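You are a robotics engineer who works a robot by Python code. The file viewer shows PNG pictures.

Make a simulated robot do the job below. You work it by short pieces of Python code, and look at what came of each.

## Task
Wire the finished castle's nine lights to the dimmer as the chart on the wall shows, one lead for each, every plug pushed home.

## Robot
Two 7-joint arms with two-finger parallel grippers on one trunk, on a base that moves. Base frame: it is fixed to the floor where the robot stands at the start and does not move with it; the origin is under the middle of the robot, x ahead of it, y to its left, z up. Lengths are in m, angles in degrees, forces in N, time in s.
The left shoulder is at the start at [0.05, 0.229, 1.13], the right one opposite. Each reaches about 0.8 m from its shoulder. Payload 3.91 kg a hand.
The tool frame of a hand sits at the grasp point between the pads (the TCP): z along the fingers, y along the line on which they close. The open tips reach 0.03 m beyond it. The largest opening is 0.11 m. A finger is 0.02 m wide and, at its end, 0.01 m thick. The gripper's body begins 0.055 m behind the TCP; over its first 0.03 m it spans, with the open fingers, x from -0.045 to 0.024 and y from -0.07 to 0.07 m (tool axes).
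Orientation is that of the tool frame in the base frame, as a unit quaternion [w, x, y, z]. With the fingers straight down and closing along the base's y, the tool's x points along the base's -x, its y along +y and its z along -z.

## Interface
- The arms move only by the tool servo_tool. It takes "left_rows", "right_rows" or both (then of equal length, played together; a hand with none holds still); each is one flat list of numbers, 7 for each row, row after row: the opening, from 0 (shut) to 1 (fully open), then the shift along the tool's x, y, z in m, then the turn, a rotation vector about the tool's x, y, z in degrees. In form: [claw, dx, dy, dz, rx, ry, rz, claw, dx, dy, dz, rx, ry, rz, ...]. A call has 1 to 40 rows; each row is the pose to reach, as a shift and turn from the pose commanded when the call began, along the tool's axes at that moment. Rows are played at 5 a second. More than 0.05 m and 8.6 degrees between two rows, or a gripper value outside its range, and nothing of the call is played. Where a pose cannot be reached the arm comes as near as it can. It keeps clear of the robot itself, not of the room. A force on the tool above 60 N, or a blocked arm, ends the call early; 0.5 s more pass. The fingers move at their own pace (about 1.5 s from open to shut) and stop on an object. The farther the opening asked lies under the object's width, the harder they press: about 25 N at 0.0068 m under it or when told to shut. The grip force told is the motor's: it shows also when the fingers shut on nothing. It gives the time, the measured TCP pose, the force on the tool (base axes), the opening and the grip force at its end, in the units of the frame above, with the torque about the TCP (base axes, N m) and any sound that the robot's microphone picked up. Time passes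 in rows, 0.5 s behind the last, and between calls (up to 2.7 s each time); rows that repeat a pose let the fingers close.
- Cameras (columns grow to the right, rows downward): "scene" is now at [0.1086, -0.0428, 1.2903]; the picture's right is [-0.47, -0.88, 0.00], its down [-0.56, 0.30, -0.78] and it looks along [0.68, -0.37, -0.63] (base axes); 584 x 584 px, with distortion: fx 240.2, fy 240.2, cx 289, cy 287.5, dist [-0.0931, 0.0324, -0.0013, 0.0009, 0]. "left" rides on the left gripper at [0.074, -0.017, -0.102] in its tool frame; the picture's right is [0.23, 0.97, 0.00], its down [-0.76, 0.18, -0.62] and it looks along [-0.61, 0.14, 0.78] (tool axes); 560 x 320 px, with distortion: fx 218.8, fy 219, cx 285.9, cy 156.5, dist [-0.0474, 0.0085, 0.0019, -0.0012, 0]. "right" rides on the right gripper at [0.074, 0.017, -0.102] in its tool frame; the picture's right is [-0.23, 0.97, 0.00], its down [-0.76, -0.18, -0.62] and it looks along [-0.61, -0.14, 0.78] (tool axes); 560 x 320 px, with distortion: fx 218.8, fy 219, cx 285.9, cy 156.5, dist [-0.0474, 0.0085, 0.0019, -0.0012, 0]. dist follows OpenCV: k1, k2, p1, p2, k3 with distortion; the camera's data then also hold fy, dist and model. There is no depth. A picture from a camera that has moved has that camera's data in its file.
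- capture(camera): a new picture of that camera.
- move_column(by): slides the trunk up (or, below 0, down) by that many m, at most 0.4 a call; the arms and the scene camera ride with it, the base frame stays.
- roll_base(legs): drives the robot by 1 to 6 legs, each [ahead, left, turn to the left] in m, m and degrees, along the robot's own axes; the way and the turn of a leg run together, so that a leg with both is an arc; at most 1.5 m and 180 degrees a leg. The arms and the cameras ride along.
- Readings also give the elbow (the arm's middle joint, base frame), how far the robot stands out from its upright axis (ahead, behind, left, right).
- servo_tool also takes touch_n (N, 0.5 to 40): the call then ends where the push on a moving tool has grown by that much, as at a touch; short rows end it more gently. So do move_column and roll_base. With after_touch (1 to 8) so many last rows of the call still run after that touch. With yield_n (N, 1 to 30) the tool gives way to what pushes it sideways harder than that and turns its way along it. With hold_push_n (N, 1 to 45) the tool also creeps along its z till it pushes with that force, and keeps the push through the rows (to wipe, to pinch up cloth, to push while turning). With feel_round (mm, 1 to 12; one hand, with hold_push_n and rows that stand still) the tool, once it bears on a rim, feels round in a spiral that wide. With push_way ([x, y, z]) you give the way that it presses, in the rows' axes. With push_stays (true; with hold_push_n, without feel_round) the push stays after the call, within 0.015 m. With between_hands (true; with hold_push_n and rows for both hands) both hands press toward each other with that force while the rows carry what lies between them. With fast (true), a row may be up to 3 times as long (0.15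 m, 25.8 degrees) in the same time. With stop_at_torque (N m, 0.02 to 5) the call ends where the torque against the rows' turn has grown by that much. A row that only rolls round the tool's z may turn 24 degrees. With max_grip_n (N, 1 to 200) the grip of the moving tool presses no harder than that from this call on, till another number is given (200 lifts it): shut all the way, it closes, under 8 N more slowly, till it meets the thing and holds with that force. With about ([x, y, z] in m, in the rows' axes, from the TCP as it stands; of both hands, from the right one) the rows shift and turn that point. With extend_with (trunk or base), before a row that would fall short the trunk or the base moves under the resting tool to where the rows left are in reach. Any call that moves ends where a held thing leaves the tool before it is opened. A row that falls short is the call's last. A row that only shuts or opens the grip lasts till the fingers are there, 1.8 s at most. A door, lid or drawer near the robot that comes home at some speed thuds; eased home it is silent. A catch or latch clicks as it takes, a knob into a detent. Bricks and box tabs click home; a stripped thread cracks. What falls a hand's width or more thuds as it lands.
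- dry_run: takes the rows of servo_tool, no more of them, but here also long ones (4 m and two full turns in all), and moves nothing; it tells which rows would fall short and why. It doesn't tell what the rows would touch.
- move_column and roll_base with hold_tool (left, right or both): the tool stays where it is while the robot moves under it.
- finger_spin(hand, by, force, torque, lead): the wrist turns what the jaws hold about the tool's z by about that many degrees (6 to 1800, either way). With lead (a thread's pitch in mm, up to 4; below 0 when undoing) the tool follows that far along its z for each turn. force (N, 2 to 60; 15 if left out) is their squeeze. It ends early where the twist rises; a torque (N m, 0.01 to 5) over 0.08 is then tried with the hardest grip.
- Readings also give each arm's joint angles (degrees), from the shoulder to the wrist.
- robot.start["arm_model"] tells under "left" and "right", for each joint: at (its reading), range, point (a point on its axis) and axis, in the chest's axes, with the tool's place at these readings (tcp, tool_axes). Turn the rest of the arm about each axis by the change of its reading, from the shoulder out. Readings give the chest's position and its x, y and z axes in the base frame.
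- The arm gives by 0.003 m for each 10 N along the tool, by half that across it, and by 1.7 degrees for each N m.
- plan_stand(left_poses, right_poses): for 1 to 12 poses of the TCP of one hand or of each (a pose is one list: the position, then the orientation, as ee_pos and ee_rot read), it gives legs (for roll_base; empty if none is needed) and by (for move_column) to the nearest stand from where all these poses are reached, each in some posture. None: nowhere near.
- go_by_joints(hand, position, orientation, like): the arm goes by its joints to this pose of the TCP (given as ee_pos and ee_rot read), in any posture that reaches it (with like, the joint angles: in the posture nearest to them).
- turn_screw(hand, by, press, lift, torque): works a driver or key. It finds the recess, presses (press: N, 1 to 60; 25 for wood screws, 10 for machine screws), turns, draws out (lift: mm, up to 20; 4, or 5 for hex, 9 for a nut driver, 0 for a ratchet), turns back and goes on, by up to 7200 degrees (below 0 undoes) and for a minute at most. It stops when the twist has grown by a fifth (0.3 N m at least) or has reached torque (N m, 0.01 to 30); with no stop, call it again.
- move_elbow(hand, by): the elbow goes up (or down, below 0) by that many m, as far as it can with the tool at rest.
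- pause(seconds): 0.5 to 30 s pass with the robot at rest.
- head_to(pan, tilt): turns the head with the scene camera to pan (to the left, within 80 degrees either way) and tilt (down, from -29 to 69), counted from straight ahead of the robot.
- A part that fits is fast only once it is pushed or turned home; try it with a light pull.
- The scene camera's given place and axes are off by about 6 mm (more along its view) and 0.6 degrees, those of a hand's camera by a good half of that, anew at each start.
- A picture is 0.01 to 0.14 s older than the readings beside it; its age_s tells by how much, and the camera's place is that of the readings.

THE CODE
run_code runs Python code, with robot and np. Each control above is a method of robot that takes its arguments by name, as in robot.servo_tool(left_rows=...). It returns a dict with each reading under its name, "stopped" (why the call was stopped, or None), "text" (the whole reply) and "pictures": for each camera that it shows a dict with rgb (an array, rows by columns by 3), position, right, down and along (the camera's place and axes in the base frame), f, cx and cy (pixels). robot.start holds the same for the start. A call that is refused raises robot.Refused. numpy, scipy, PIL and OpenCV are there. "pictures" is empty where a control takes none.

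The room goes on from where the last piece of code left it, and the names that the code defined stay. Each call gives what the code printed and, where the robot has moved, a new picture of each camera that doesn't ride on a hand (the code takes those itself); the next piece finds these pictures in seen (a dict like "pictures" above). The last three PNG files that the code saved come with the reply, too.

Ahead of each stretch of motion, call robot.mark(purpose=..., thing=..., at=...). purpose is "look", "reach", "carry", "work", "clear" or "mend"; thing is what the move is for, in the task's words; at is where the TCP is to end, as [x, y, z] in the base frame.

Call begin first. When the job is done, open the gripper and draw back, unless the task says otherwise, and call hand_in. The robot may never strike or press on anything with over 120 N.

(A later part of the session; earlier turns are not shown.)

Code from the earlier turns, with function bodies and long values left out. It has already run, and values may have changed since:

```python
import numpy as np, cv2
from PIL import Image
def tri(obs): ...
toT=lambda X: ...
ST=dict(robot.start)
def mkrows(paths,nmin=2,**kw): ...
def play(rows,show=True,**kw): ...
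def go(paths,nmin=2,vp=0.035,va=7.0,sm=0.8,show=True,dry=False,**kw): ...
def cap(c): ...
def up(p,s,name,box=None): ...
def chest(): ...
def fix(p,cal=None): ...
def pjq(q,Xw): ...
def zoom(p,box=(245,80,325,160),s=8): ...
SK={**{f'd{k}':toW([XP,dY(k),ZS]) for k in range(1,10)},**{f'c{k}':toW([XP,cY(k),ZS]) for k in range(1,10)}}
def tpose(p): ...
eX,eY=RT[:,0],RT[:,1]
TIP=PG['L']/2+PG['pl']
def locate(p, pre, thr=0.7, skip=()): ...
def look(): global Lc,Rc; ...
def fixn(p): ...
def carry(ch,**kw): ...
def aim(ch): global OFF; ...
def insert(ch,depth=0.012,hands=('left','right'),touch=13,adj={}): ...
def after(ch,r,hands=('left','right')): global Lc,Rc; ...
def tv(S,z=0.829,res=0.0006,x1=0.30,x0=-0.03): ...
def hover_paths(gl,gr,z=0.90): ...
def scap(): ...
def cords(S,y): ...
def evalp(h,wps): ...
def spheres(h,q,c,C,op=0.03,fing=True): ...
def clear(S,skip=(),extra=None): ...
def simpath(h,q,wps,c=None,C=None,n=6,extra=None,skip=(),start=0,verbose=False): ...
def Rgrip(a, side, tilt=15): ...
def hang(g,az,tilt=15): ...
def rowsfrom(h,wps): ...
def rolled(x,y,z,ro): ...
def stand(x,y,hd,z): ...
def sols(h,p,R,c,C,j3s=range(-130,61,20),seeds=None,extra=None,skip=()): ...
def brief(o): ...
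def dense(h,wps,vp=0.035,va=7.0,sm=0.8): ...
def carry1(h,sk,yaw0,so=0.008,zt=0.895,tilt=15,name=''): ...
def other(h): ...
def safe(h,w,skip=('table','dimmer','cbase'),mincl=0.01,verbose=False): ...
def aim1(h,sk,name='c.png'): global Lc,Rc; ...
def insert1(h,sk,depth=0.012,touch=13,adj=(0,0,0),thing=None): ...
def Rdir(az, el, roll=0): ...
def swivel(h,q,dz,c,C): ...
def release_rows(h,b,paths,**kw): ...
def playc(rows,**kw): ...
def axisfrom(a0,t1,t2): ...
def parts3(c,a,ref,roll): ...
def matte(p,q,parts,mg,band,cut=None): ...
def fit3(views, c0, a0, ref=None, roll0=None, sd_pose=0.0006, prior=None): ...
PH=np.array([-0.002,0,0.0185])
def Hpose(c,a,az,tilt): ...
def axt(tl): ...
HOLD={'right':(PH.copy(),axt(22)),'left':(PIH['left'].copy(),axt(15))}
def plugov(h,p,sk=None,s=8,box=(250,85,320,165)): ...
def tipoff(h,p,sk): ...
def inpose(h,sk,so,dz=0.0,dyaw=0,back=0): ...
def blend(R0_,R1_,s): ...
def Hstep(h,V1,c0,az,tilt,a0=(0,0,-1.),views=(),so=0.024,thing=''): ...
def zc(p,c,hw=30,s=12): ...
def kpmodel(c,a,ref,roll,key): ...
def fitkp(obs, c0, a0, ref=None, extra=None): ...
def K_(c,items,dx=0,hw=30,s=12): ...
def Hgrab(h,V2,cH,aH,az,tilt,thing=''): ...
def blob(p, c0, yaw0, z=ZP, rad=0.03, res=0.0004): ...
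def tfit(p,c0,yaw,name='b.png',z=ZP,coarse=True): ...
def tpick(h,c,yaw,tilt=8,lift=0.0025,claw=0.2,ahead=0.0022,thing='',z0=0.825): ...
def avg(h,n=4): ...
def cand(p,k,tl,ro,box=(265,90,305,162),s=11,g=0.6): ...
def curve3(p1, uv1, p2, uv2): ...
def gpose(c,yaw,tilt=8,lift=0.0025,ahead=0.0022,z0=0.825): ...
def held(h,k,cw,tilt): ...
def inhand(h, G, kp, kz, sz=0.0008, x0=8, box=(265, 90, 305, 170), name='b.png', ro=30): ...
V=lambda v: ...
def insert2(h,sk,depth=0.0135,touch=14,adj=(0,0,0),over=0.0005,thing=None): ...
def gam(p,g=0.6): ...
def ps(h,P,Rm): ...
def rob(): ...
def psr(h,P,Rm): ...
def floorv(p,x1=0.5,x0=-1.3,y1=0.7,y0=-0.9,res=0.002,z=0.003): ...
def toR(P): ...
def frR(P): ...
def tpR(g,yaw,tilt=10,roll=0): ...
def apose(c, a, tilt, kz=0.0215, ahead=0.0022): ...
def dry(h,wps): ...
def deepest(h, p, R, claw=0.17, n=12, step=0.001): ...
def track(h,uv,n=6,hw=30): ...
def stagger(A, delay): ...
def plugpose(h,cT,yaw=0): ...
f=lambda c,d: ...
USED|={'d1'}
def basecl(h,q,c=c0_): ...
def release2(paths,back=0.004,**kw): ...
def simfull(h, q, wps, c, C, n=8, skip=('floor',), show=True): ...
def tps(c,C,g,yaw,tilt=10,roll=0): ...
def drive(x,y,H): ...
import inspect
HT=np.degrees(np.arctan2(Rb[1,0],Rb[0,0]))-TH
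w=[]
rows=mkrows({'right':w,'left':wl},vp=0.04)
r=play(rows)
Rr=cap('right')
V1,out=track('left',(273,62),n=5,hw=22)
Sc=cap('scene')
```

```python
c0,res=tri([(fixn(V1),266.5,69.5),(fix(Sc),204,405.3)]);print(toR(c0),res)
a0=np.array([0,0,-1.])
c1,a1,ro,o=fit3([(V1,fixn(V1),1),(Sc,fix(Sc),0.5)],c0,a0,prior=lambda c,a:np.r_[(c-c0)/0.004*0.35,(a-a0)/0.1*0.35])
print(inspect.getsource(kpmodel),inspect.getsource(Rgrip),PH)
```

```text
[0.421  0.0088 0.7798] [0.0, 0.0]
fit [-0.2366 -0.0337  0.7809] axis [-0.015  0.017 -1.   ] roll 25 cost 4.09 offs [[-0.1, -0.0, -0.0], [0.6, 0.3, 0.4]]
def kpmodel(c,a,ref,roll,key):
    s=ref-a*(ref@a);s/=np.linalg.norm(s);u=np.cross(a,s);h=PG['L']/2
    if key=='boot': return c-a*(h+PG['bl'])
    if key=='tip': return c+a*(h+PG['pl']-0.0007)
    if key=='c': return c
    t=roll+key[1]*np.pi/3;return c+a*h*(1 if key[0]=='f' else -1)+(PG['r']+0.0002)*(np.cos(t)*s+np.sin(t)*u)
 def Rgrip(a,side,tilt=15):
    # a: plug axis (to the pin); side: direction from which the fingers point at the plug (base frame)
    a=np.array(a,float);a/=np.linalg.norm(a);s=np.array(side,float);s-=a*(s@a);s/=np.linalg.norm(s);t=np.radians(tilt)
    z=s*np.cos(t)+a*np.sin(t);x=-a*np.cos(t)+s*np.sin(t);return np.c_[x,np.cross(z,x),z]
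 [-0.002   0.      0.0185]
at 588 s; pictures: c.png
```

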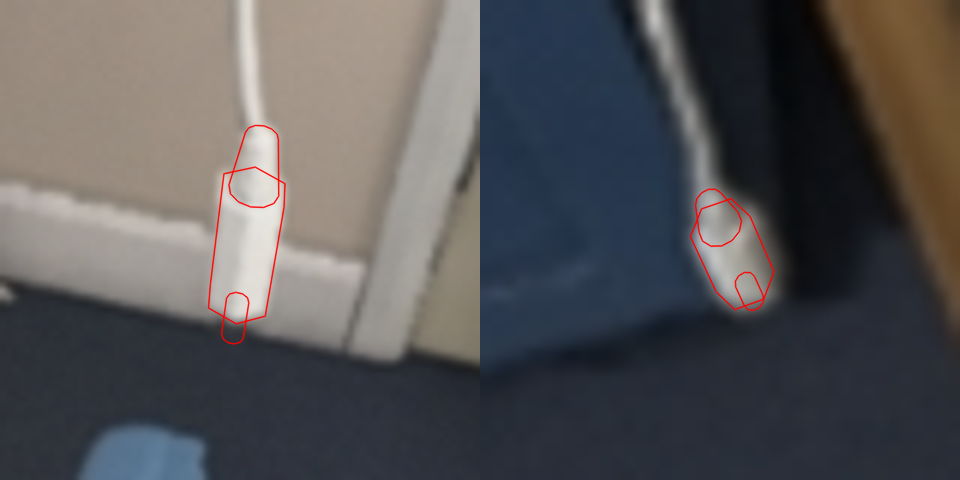

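```python
V2,cH,aH=Hstep('left',V1,c0,HT-100,22,views=[(Sc,fix(Sc),0.5)],thing='free plug of the lead for channel 3')
```

```text
fit [-0.2366 -0.0337  0.7809] axis [-0.015  0.017 -1.   ] roll 25 cost 4.09 offs [[-0.1, -0.0, -0.0], [0.6, 0.3, 0.4]]
left [ 45.  31. -79.  72. 135. -52.  78.] ((26.452990408271347, 5), (0.17115950619209572, 'table:9'))
t 591.2 stopped: None
  extra {"left joints allow a turn about the tool's z of": [260.0, -110.0]}
  left [0.2573, 0.0771, 0.8001] F [-0.2, -0.7, -1.1] op 0.033 0.1 q [ 44.  34. -76.  73. 135. -54.  79.] elb [0.0529, 0.4009, 1.0021]
  right [0.2659, 0.0376, 1.4136] F [-0.4, 0.6, -0.7] op 0.0106 25.2 q [112.  16. -48.  94.  75. -97.  43.] elb [0.174, -0.2723, 1.3153]
fit [-0.237  -0.0295  0.7846] axis [-0.013 -0.029 -0.999] roll 24 cost 7.17 offs [[0.2, -0.1, -0.1], [-0.2, 0.1, 0.1]]
at 592 s; pictures: scene, a.png, c.png
```

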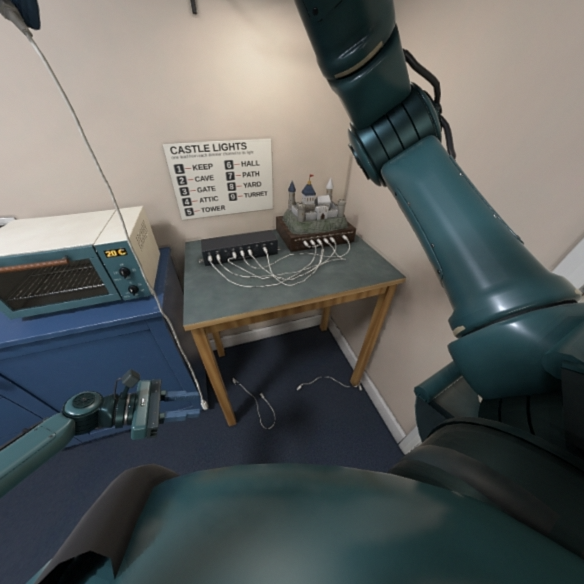

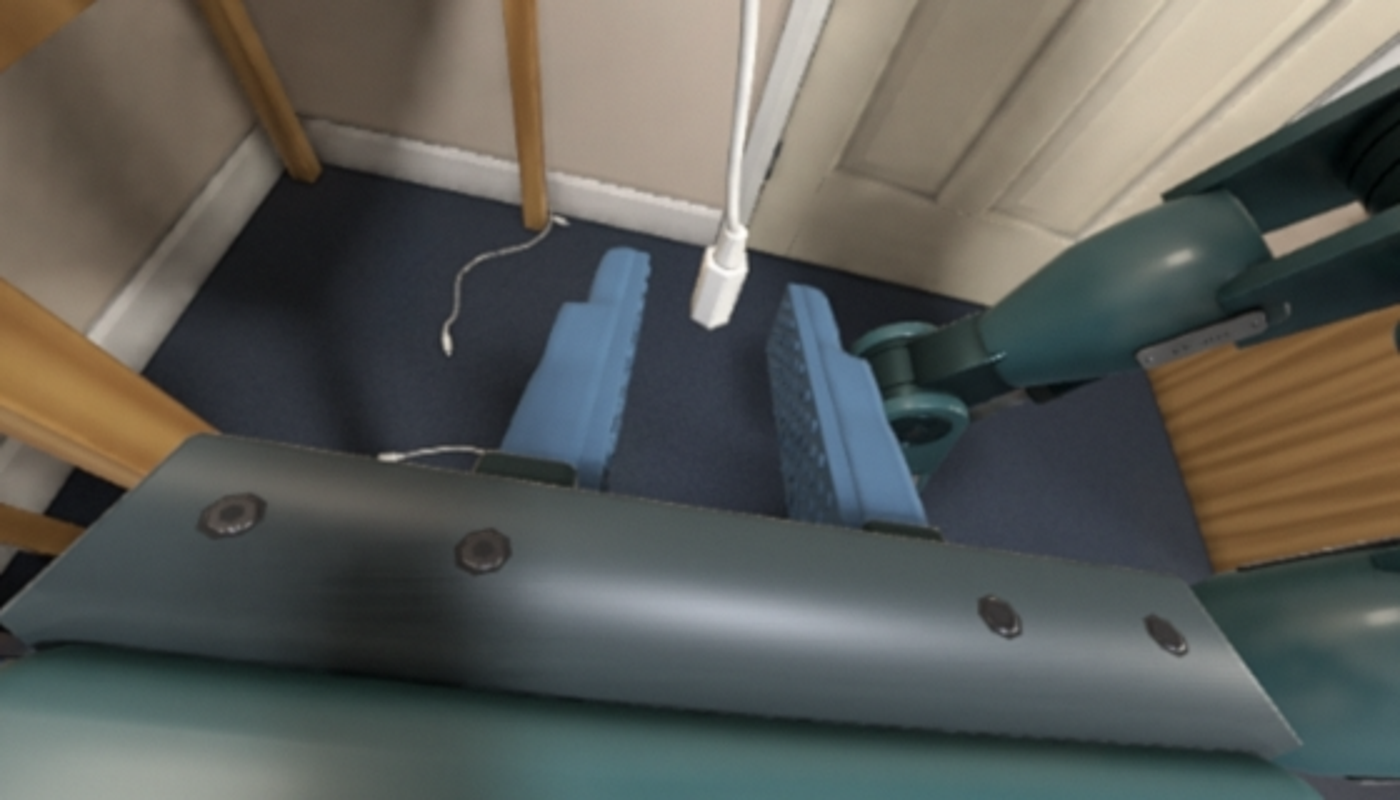

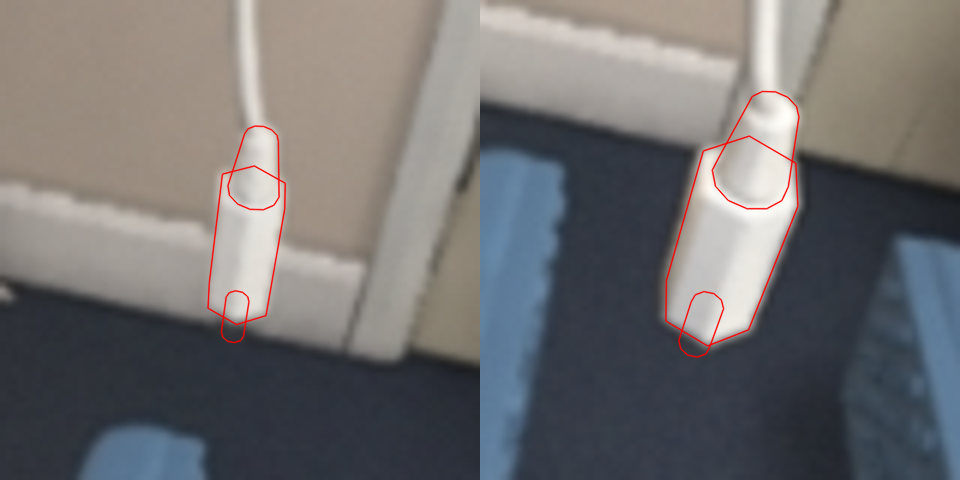

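```python
Sc2=cap('scene')
c3,a3,ro,o=fit3([(V1,fixn(V1),1),(V2,fixn(V2),1),(Sc,fix(Sc),0.7)],cH,aH)
print(toT(c3+o[1]),toT(cH))
cH2=0.5*(c3+o[1]+cH);aH2=(a3+aH+a1);aH2/=np.linalg.norm(aH2)
Hgrab('left',V2,cH2,aH2,HT-100,22,thing='free plug of the lead for channel 3')
GL=cap('left');Image.fromarray(np.hstack([plugov('left',GL),zoom(GL,(250,85,320,165))])).save('b.png')
```

```text
fit [-0.237  -0.031   0.7832] axis [-0.011 -0.009 -1.   ] roll 22 cost 8.06 offs [[0.3, -0.1, -0.1], [-0.4, 0.4, 0.1], [0.5, -2.6, -0.0]]
[-0.2374 -0.0306  0.7833] [-0.2372 -0.0294  0.7847]
t 596.8 stopped: None
  extra {'left_mean force': [0.41, -0.11, 0.11], 'right_mean force': [0.27, -0.13, -0.01], "left joints allow a turn about the tool's z of": [260.0, -110.0]}
  left [0.2541, 0.0586, 0.7916] F [-0.5, 0.8, 0.1] op 0.0105 24.9 q [ 44.  32. -78.  71. 136. -53.  77.] elb [0.0571, 0.3957, 0.9913]
  right [0.2658, 0.0377, 1.4136] F [-0.7, 0.2, -0.1] op 0.0106 24.9 q [112.  16. -48.  94.  75. -97.  43.] elb [0.174, -0.2723, 1.3153]
in hand by kinematics [-0.0012  0.0002  0.0189] [-0.927   0.0028  0.375 ]
at 598 s; pictures: scene, c.png, b.png
```

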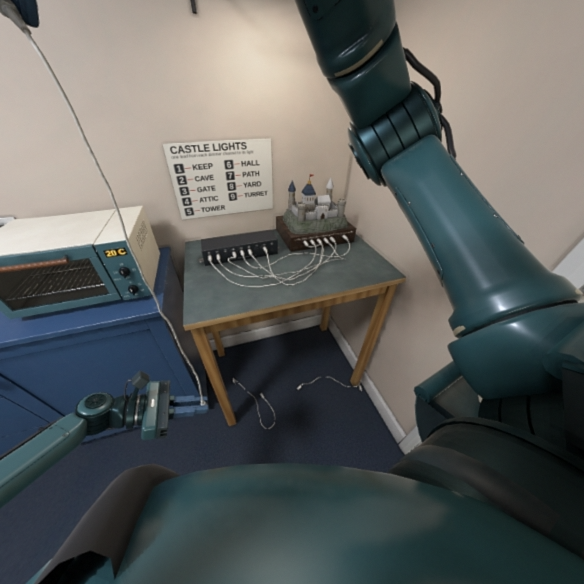

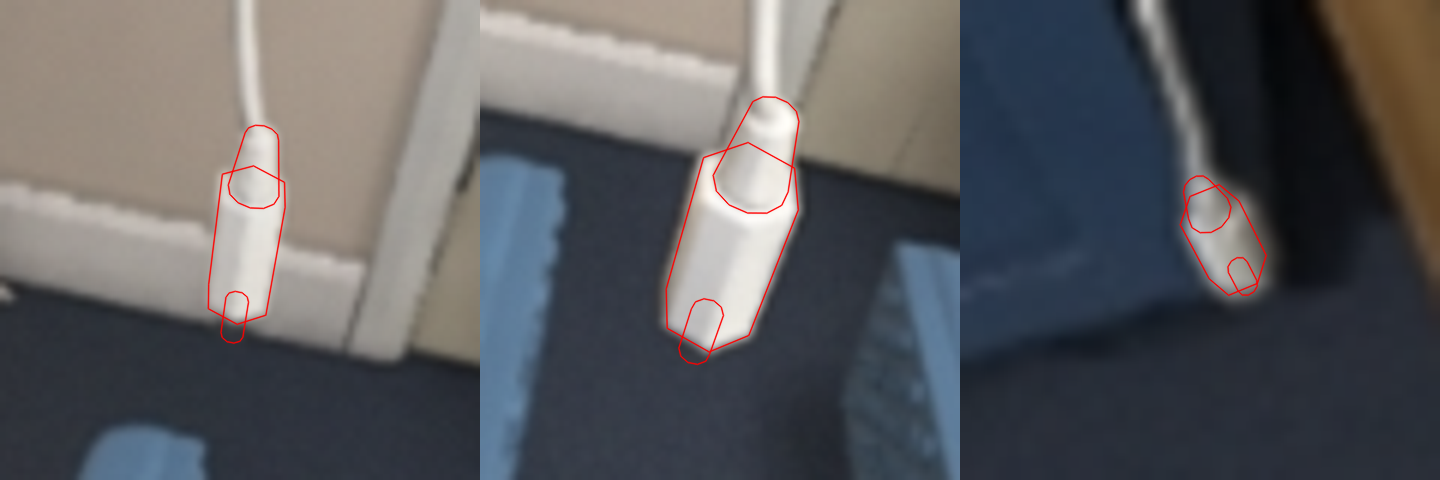

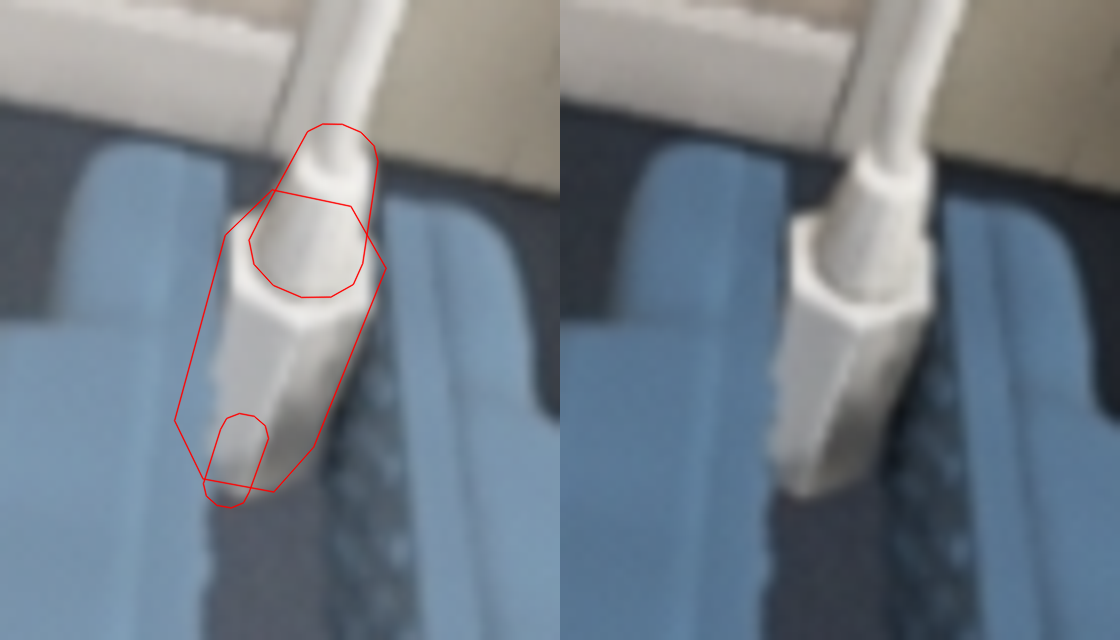

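```python
kL,tL=inhand('left',GL,{'boot':V(163),'rear':V(320),'front':V(496)},0.0187,sz=0.001,x0=24,ro=30)
o,Rb=rob();c,C=chest()
wr=[(*tpR([0.49,-0.10,1.22],15,45),0),(*tpR([0.50,-0.22,1.02],-HT,22),0)];wl=[(*tpR([0.49,0.11,1.0],-HT,24),0)]
qr=simfull('right',ST['right_joint angles'],wr,c,C);ql=simfull('left',ST['left_joint angles'],wl,c,C)
HOLD['left']=(kL,axt(tL))
for st in [(-0.323,-0.258,5.6),(-0.323,-0.28,3)]:
    c2,C2=stand(*st,c[2]);print(st)
    simfull('right',qr,[inpose('right','c1',0.04,0.03),inpose('right','c1',-0.01)],c2,C2,skip=('table','dimmer','cbase'))
    simfull('left',ql,[inpose('left','d3',0.04,0.03),inpose('left','d3',-0.01)],c2,C2,skip=('table','dimmer','cbase'))
```

```text
in hand [-0.0021  0.      0.019 ] tilt 22.6 res [-0.7  0.9 -0.1  0.3] sd [0.7 1.  0.9]
    [  94.   35.  -56.  116.   67. -100.   56.] margin (15, 6) room (0.298, 'wall:2') base (0.688, 0) step 4
    [ 74.  48. -65. 112.  64. -98.  66.] margin (14, 6) room (0.224, 'table:17') base (0.617, 17) step 2
    [ 99.  39. -98. 113.  73. -75.  68.] margin (31, 4) room (0.167, 'table:9') base (0.368, 17) step 9
(-0.323, -0.258, 5.6)
    [ 67.  43. -69.  84.  70. -89.  43.] margin (18, 6) room (0.049, 'castle:6') base (0.527, 17) step 5
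    [ 68.  34. -71.  65.  68. -85.  34.] margin (26, 6) room (-0.001, 'castle:6') base (0.527, 17) step 3
    [  86.   17. -103.   83.   66.  -66.   68.] margin (34, 4) room (0.111, 'oven:2') base (0.512, 14) step 5
    [  82.   10. -102.   64.   69.  -60.   57.] margin (33, 2) room (0.106, 'oven:2') base (0.512, 14) step 3
(-0.323, -0.28, 3)
    [ 68.  36. -71.  80.  69. -90.  44.] margin (18, 6) room (0.037, 'wall:2') base (0.524, 17) step 5
    [ 69.  27. -72.  61.  67. -85.  34.] margin (26, 6) room (-0.001, 'castle:6') base (0.524, 17) step 3
    [  86.   25. -103.   87.   66.  -65.   68.] margin (33, 4) room (0.111, 'oven:2') base (0.513, 14) step 4
    [  83.   18. -103.   70.   68.  -60.   58.] margin (41, 2) room (0.102, 'oven:2') base (0.513, 14) step 2
at 598 s; pictures: b.png
```

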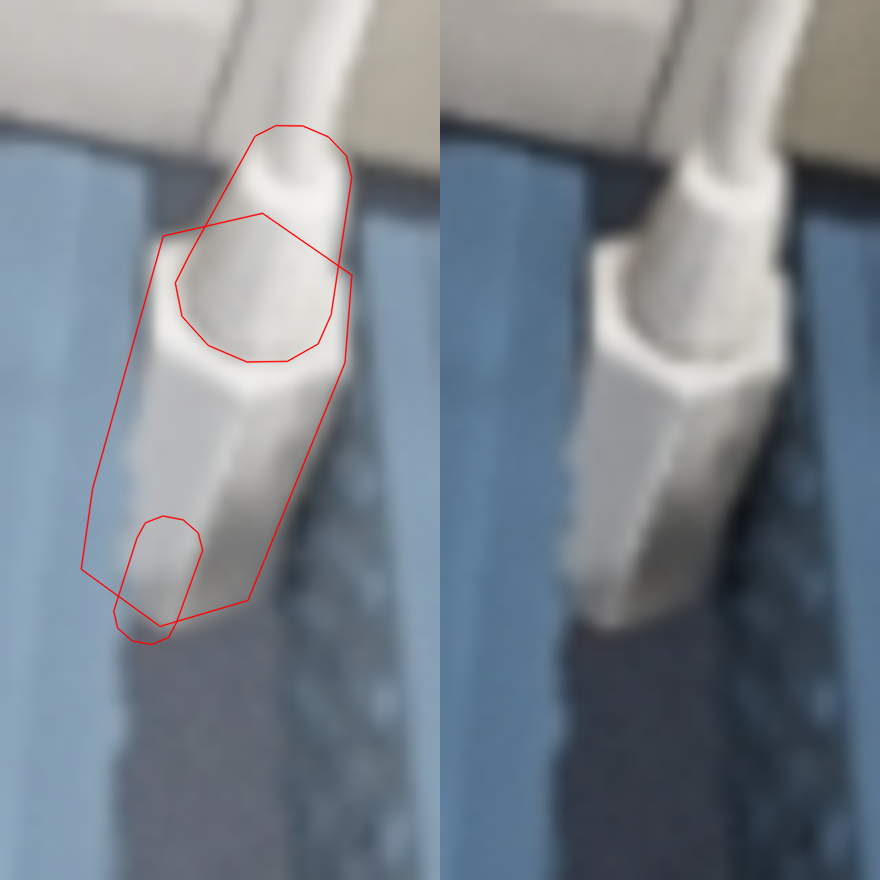

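```python
wr=[(*tpR([0.49,-0.10,1.22],15,45),0),(*tpR([0.50,-0.22,1.02],-5.6,16),0)];wl=[(*tpR([0.49,0.11,1.0],-5.6,24),0)]
A={'right':mkrows({'right':wr})['right'],'left':mkrows({'left':wl})['left']};rows=stagger(A,{'left':4});print(len(rows['left']))
robot.mark(purpose='carry',thing='lead for channel 3 (GATE)',at=list(inpose('right','c1',0.04,0.03)[0]))
playc(rows)
r=drive(-0.323,-0.258,5.6)
S=cap('scene');up(S,2,'a.png')
```

```text
23
t 603.1 stopped: None
  extra {"left joints allow a turn about the tool's z of": [250.0, -100.0], "right joints allow a turn about the tool's z of": [120.0, -230.0]}
  left [0.3051, 0.1449, 1.0207] F [0.3, 0.5, -0.1] op 0.0105 25.8 q [ 98.  38. -98. 113.  72. -77.  73.] elb [0.1154, 0.4214, 1.2235]
  right [0.3371, -0.1871, 1.0441] F [-1.0, -0.9, 0.6] op 0.0106 25.1 q [ 76.  48. -65. 108.  71. -99.  60.] elb [0.1251, -0.4248, 1.144]
t 605.7 stopped: None
  left [0.6196, -0.062, 1.0204] F [0.4, -0.2, 0.1] op 0.0105 24.8 q [ 98.  38. -98. 113.  72. -77.  73.] elb [0.4511, 0.2283, 1.2205]
  right [0.6271, -0.3959, 1.0444] F [-0.7, 0.2, -0.2] op 0.0106 25.3 q [ 76.  48. -65. 108.  71. -99.  60.] elb [0.3989, -0.6187, 1.1397]
leg [ 0.305 -0.185 -4.41 ] now [-0.328 -0.252] 6.0 None
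at 606 s; pictures: scene, a.png
```

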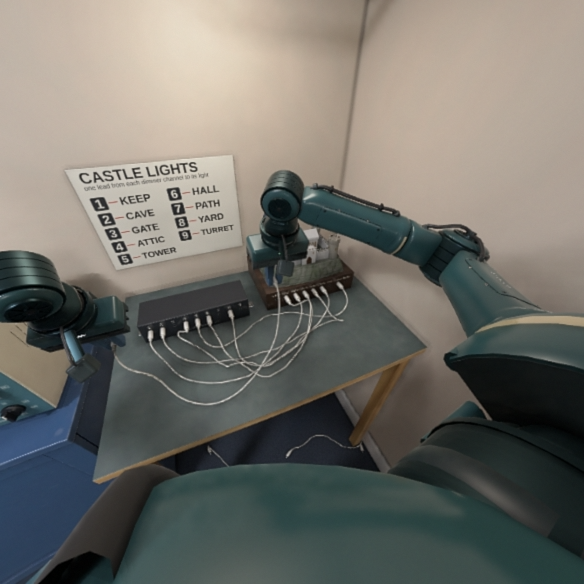

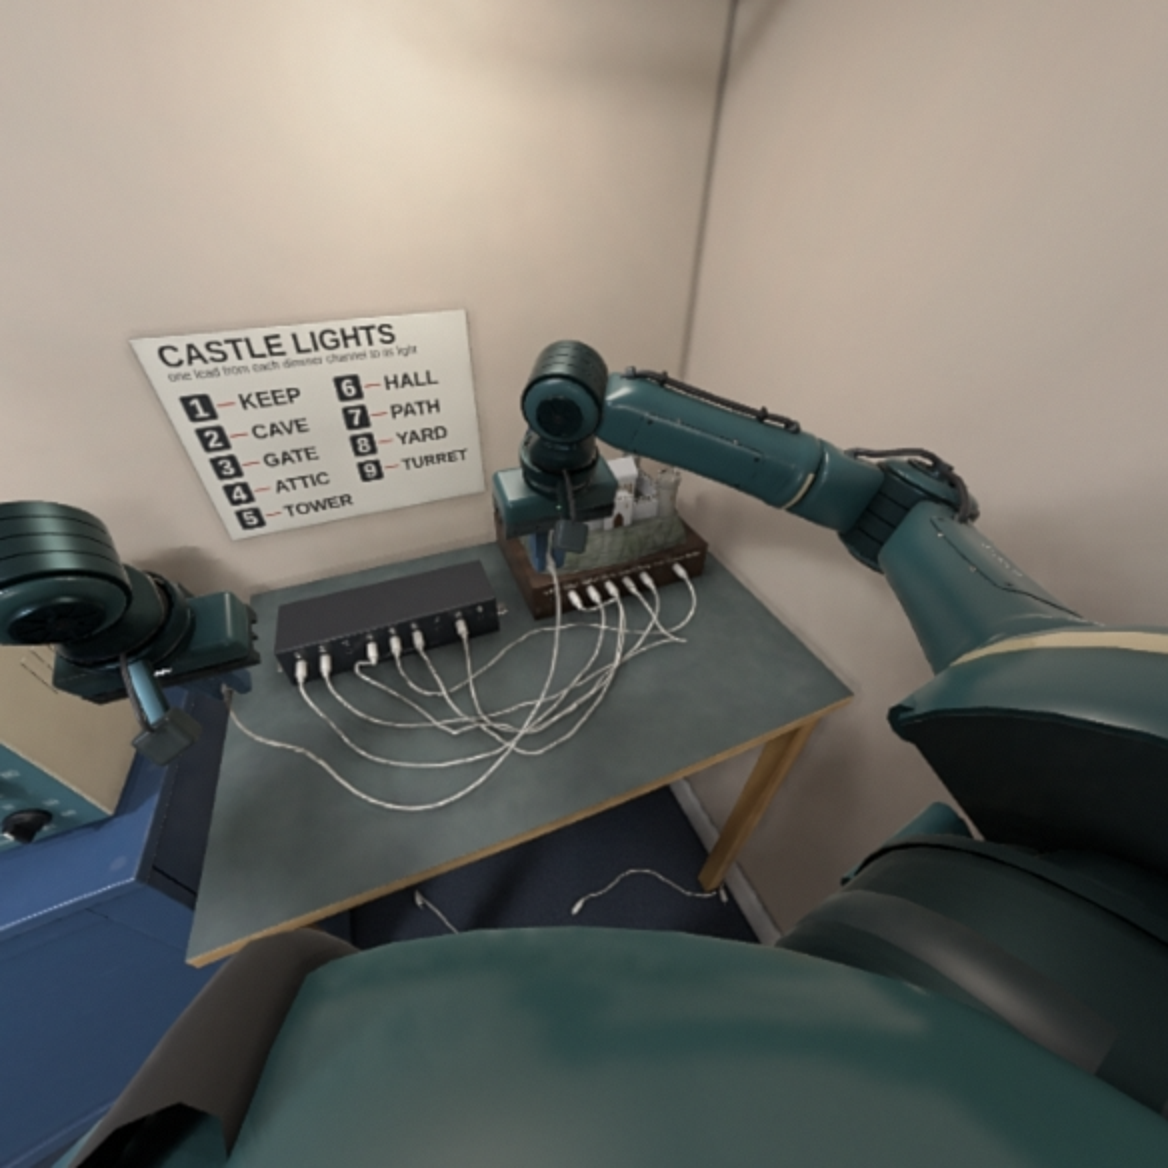

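```python
Lc=cap('left');Rc=cap('right');up(gam(Lc),2.5,'a.png');up(gam(Rc),2.5,'b.png')
Image.fromarray(np.hstack([zc(Sc,(315,205),45,8),zc(S,(175,335),45,8)])).save('c.png')
```

```text
at 609 s; pictures: a.png, b.png, c.png
```

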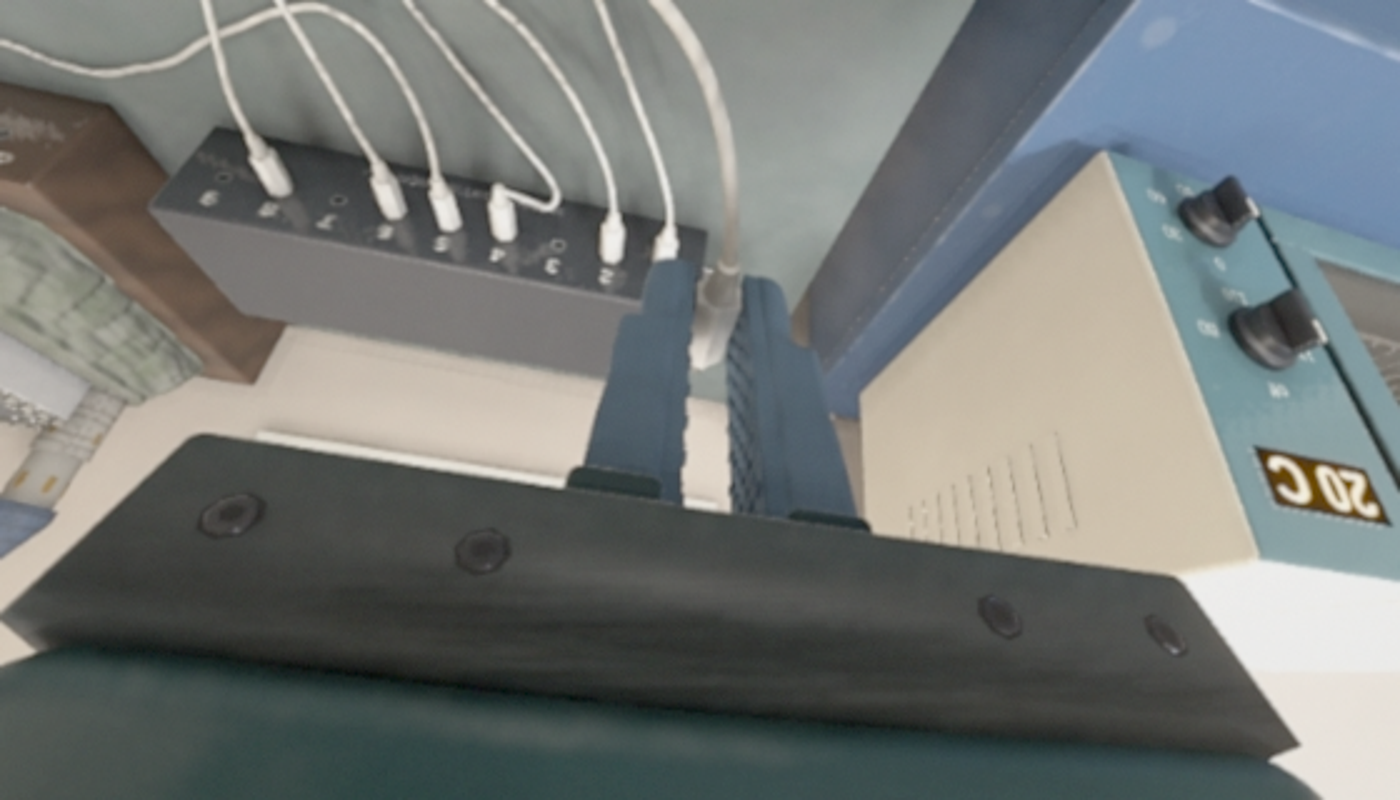

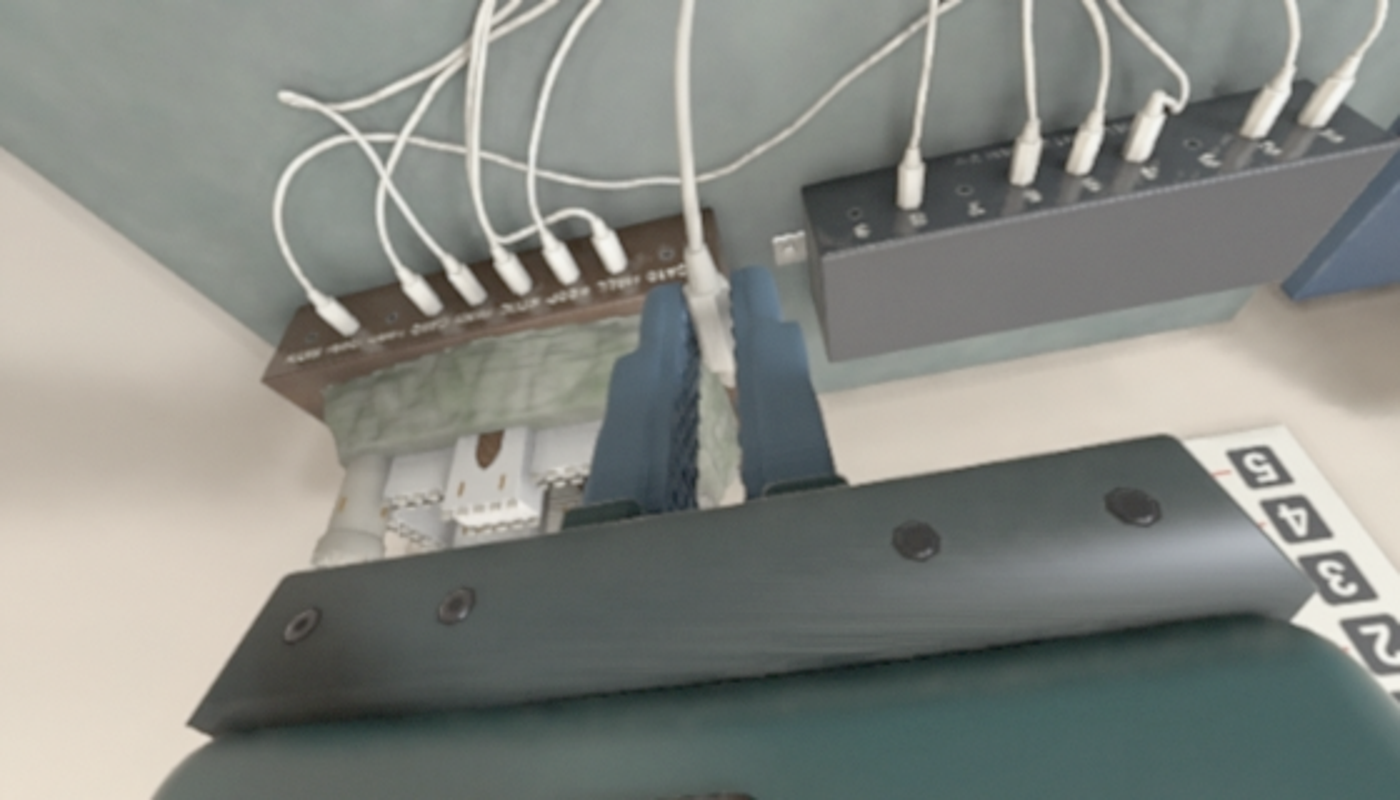

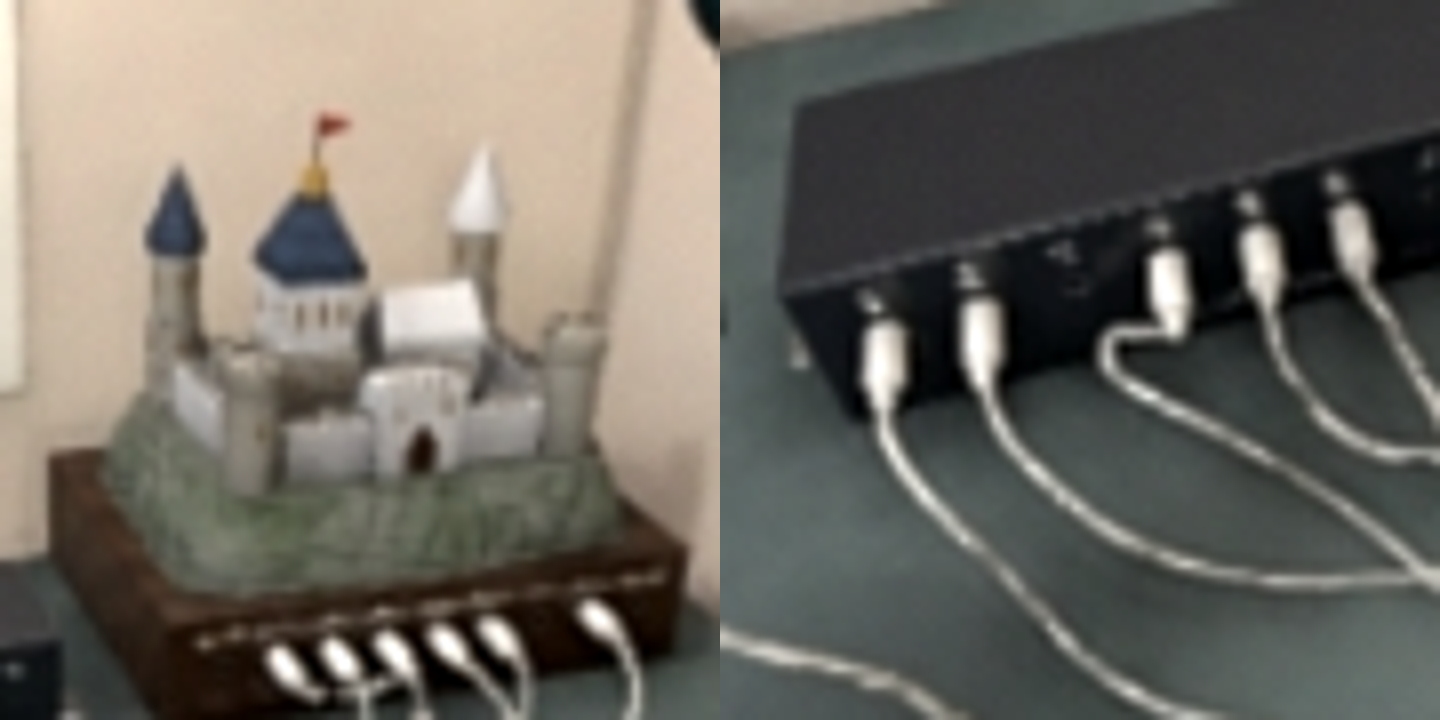

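```python
for nm,obs in {'turret top':[(fixn(Rc),138,222),(fix(Sc),341.4,202)],'turret foot':[(fixn(Rc),146,183),(fix(Sc),340.7,216.7)],
 'loop':[(fixn(Lc),222.3,77.5),(fixn(Rc),474,37.5),(fix(S),177.6,334)],'loop2':[(fixn(Lc),218,82.3),(fixn(Rc),471,43),(fix(S),179,331)]}.items():
    X,res=tri(obs);print(nm,toT(X),res)
print(toT(SK['d3']),toT(SK['c1']),TIP)
for h,s in(('left','d3'),('right','c1')):
    p,R=inpose(h,s,-0.009);print(h,'TCP',toT(p),'tip',toT(p+R[:,2]*0.0252),'body front',toT(p+R@[-0.045,0,-0.055]),toT(p+R@[-0.045,0,-0.085]))
```

```text
turret top [ 0.3524 -0.6765  1.0003] [0.0007, 0.0007]
turret foot [ 0.3485 -0.6812  0.9358] [0.0001, 0.0001]
loop [ 0.2805 -0.1681  0.8461] [0.0016, 0.0009, 0.0009]
loop2 [ 0.2849 -0.1733  0.8517] [0.001, 0.0004, 0.001]
[ 0.3012 -0.1647  0.8629] [ 0.3013 -0.4631  0.8629] 0.021249999999999998
left TCP [ 0.2797 -0.1647  0.8796] tip [ 0.2894 -0.1647  0.8564] body front [ 0.3001 -0.1647  0.9477] [ 0.2886 -0.1647  0.9754]
right TCP [ 0.2853 -0.4631  0.8835] tip [ 0.2871 -0.4631  0.8583] body front [ 0.3261 -0.4631  0.9416] [ 0.324  -0.4631  0.9715]
at 609 s; pictures: none, as the robot has not moved
```

```python
wl=[(*inpose('left','d3',0.04,0.045),0),(*inpose('left','d3',0.013,0.003),0,0.012)]
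wr=[(*inpose('right','c1',0.04,0.045),0),(*inpose('right','c1',0.013,0.003),0,0.012)]
safe('left',wl);safe('right',wr)
robot.mark(purpose='carry',thing='lead for channel 3 (GATE)',at=list(wl[-1][0]))
go({'left':wl,'right':wr})
aim1('right','c1','b.png');aim1('left','d3')
```

```text
left [  82.   11. -103.   70.   67.  -62.   61.] ((34.48486187676959, 2), (0.10964883278895403, 'oven:2'))
right [ 66.  39. -71.  73.  69. -85.  37.] ((17.775400686744106, 6), (0.021742673656948007, 'castle:6'))
t 613.1 stopped: None
  extra {"left joints allow a turn about the tool's z of": [230.0, -160.0], "right joints allow a turn about the tool's z of": [140.0, -210.0]}
  left [0.7271, -0.1515, 0.883] F [0.1, 0.0, -0.6] op 0.0105 24.9 q [  82.   12. -102.   71.   66.  -62.   62.] elb [0.4987, 0.1011, 1.1402]
  right [0.6975, -0.4468, 0.8856] F [-0.7, 0.3, -1.1] op 0.0106 25.9 q [ 65.  39. -69.  73.  68. -85.  37.] elb [0.4137, -0.5808, 1.087]
right (['c7'], array([-0.5, -0.2, -0.3]), np.float64(0.016147878103907942)) off [12.9  1.  -2.1] axis [1. 0. 0.] F [-0.7  0.2 -1.1]
left (['d7'], array([-0. ,  0.3, -0.4]), np.float64(0.00825336199856963)) off [12.9  1.2 -3.4] axis [ 1.    -0.005  0.002] F [ 0.1  0.  -0.6]
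at 615 s; pictures: scene, b.png, a.png, c.png
```

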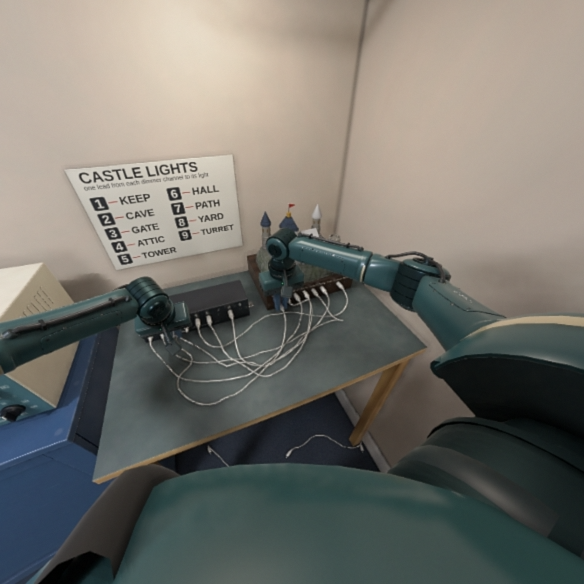

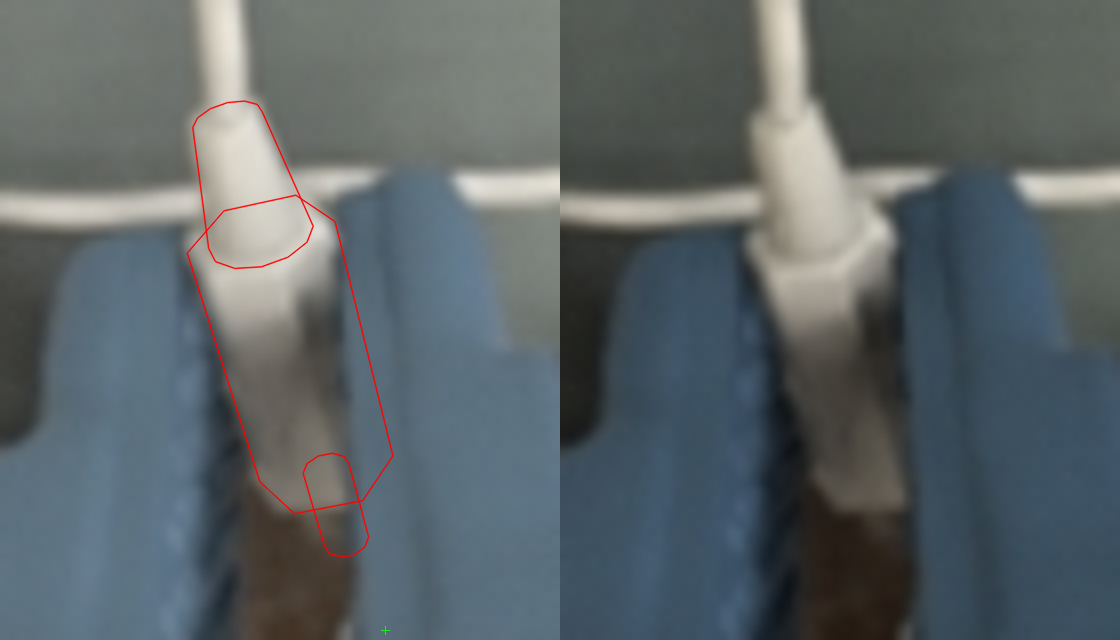

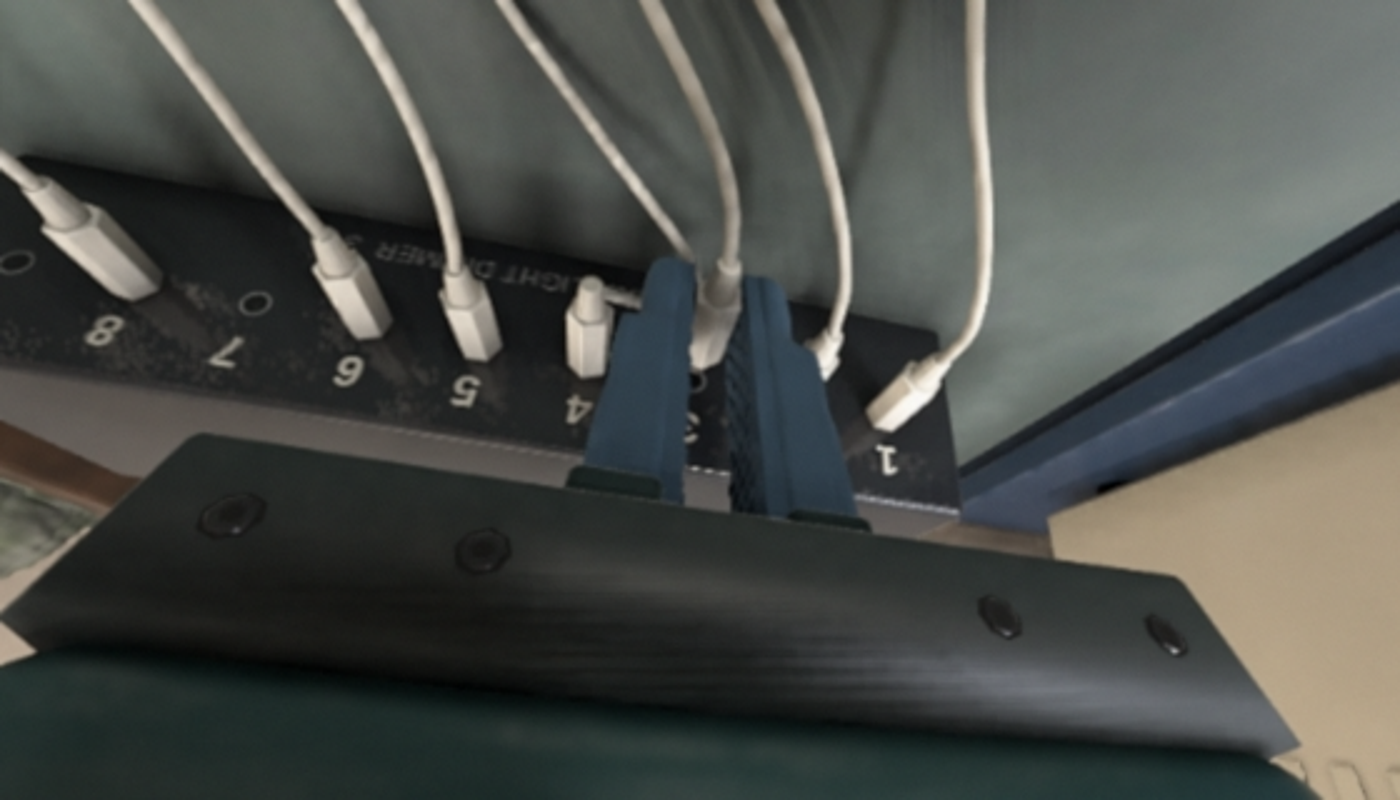

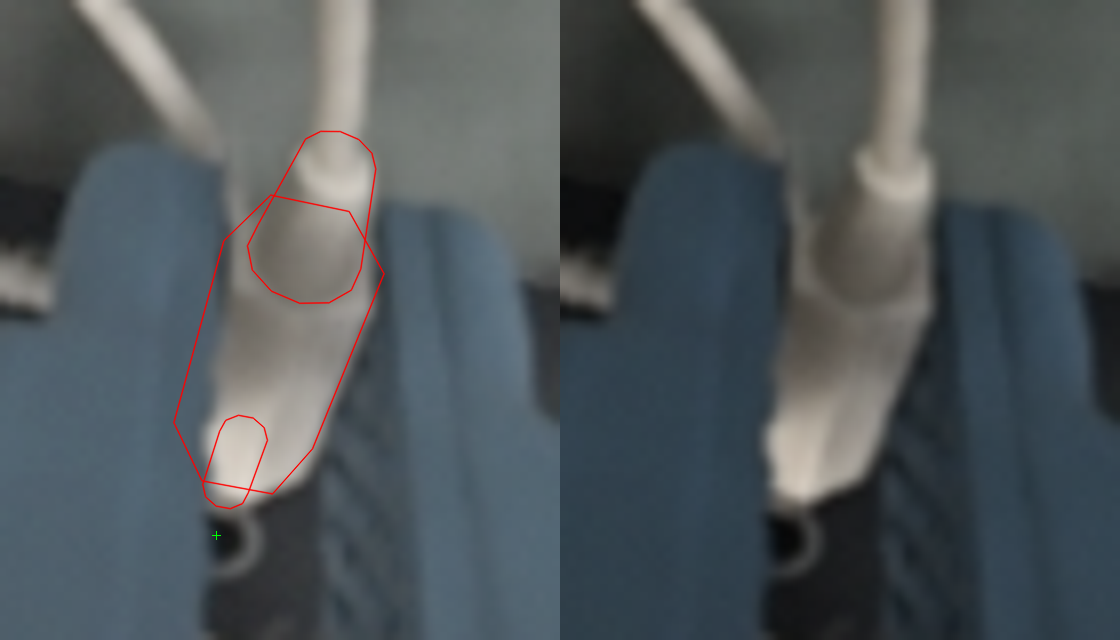

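```python
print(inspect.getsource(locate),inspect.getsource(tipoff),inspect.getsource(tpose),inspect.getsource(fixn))
Lc=avg('left',4);Rc=avg('right',4)
def rings(p,names,hw=9,s=16):
    q=fixn(p);ims=[]
    for n in names:
        u=pjq(q,SK[n])[0];c_=(int(round(u[0])),int(round(u[1])))
        im=zc(p,c_,hw,s).copy();t=np.linspace(0,2*np.pi,24)
        P=pjq(q,SK[n]+0.0036*(np.outer(np.cos(t),eY)+np.outer(np.sin(t),[0,0,1])));P=(P+0.5-[c_[0]-hw,c_[1]-hw])*s
        for x in P: cv2.circle(im,(int(x[0]),int(x[1])),1,(255,0,0),-1)
        ims.append(im)
    return np.hstack(ims)
Image.fromarray(np.vstack([rings(Lc,['d3','d7','d9']),rings(Rc,['c1','c7','d9'])])).save('b.png');up(gam(Rc),2.5,'a.png')
```

```text
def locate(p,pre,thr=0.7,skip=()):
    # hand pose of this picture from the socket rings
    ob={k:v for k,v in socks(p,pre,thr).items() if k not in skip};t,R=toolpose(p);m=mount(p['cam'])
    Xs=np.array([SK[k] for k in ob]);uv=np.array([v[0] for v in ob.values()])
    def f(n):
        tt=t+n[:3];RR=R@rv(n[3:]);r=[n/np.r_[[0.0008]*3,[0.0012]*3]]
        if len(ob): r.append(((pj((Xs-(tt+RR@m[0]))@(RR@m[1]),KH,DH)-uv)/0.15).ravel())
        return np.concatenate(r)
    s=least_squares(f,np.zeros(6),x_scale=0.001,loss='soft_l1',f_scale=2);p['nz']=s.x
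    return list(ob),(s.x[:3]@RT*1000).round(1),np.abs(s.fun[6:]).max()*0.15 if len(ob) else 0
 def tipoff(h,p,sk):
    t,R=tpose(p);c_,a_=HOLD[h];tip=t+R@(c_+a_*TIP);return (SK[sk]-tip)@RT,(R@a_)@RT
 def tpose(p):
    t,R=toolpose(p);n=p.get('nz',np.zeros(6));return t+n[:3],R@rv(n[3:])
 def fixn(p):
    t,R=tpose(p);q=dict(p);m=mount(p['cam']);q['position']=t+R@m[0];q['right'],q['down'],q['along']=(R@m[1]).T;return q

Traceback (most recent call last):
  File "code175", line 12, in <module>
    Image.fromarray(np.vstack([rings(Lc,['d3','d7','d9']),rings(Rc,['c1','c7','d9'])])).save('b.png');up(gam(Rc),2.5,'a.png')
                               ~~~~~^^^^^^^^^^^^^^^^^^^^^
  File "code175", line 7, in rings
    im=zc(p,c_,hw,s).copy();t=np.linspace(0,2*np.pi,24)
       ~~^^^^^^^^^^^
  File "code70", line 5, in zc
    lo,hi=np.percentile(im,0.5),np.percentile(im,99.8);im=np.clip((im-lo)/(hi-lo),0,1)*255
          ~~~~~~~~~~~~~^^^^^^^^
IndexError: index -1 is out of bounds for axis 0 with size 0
at 620 s; pictures: none, as the robot has not moved
```

```python
print(locate(Lc,'d',skip=USED),locate(Rc,'c',skip=USED))
Image.fromarray(np.vstack([rings(Lc,['d3','d7','d7']),rings(Rc,['c1','c7','d9'])])).save('b.png');up(gam(Rc),2.5,'a.png')
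```

```text
(['d7'], array([-0.3,  0. , -0.5]), np.float64(0.013132319361886857)) (['c7'], array([-0.4,  0.1, -0.6]), np.float64(0.022379158085186646))
at 620 s; pictures: b.png, a.png
```

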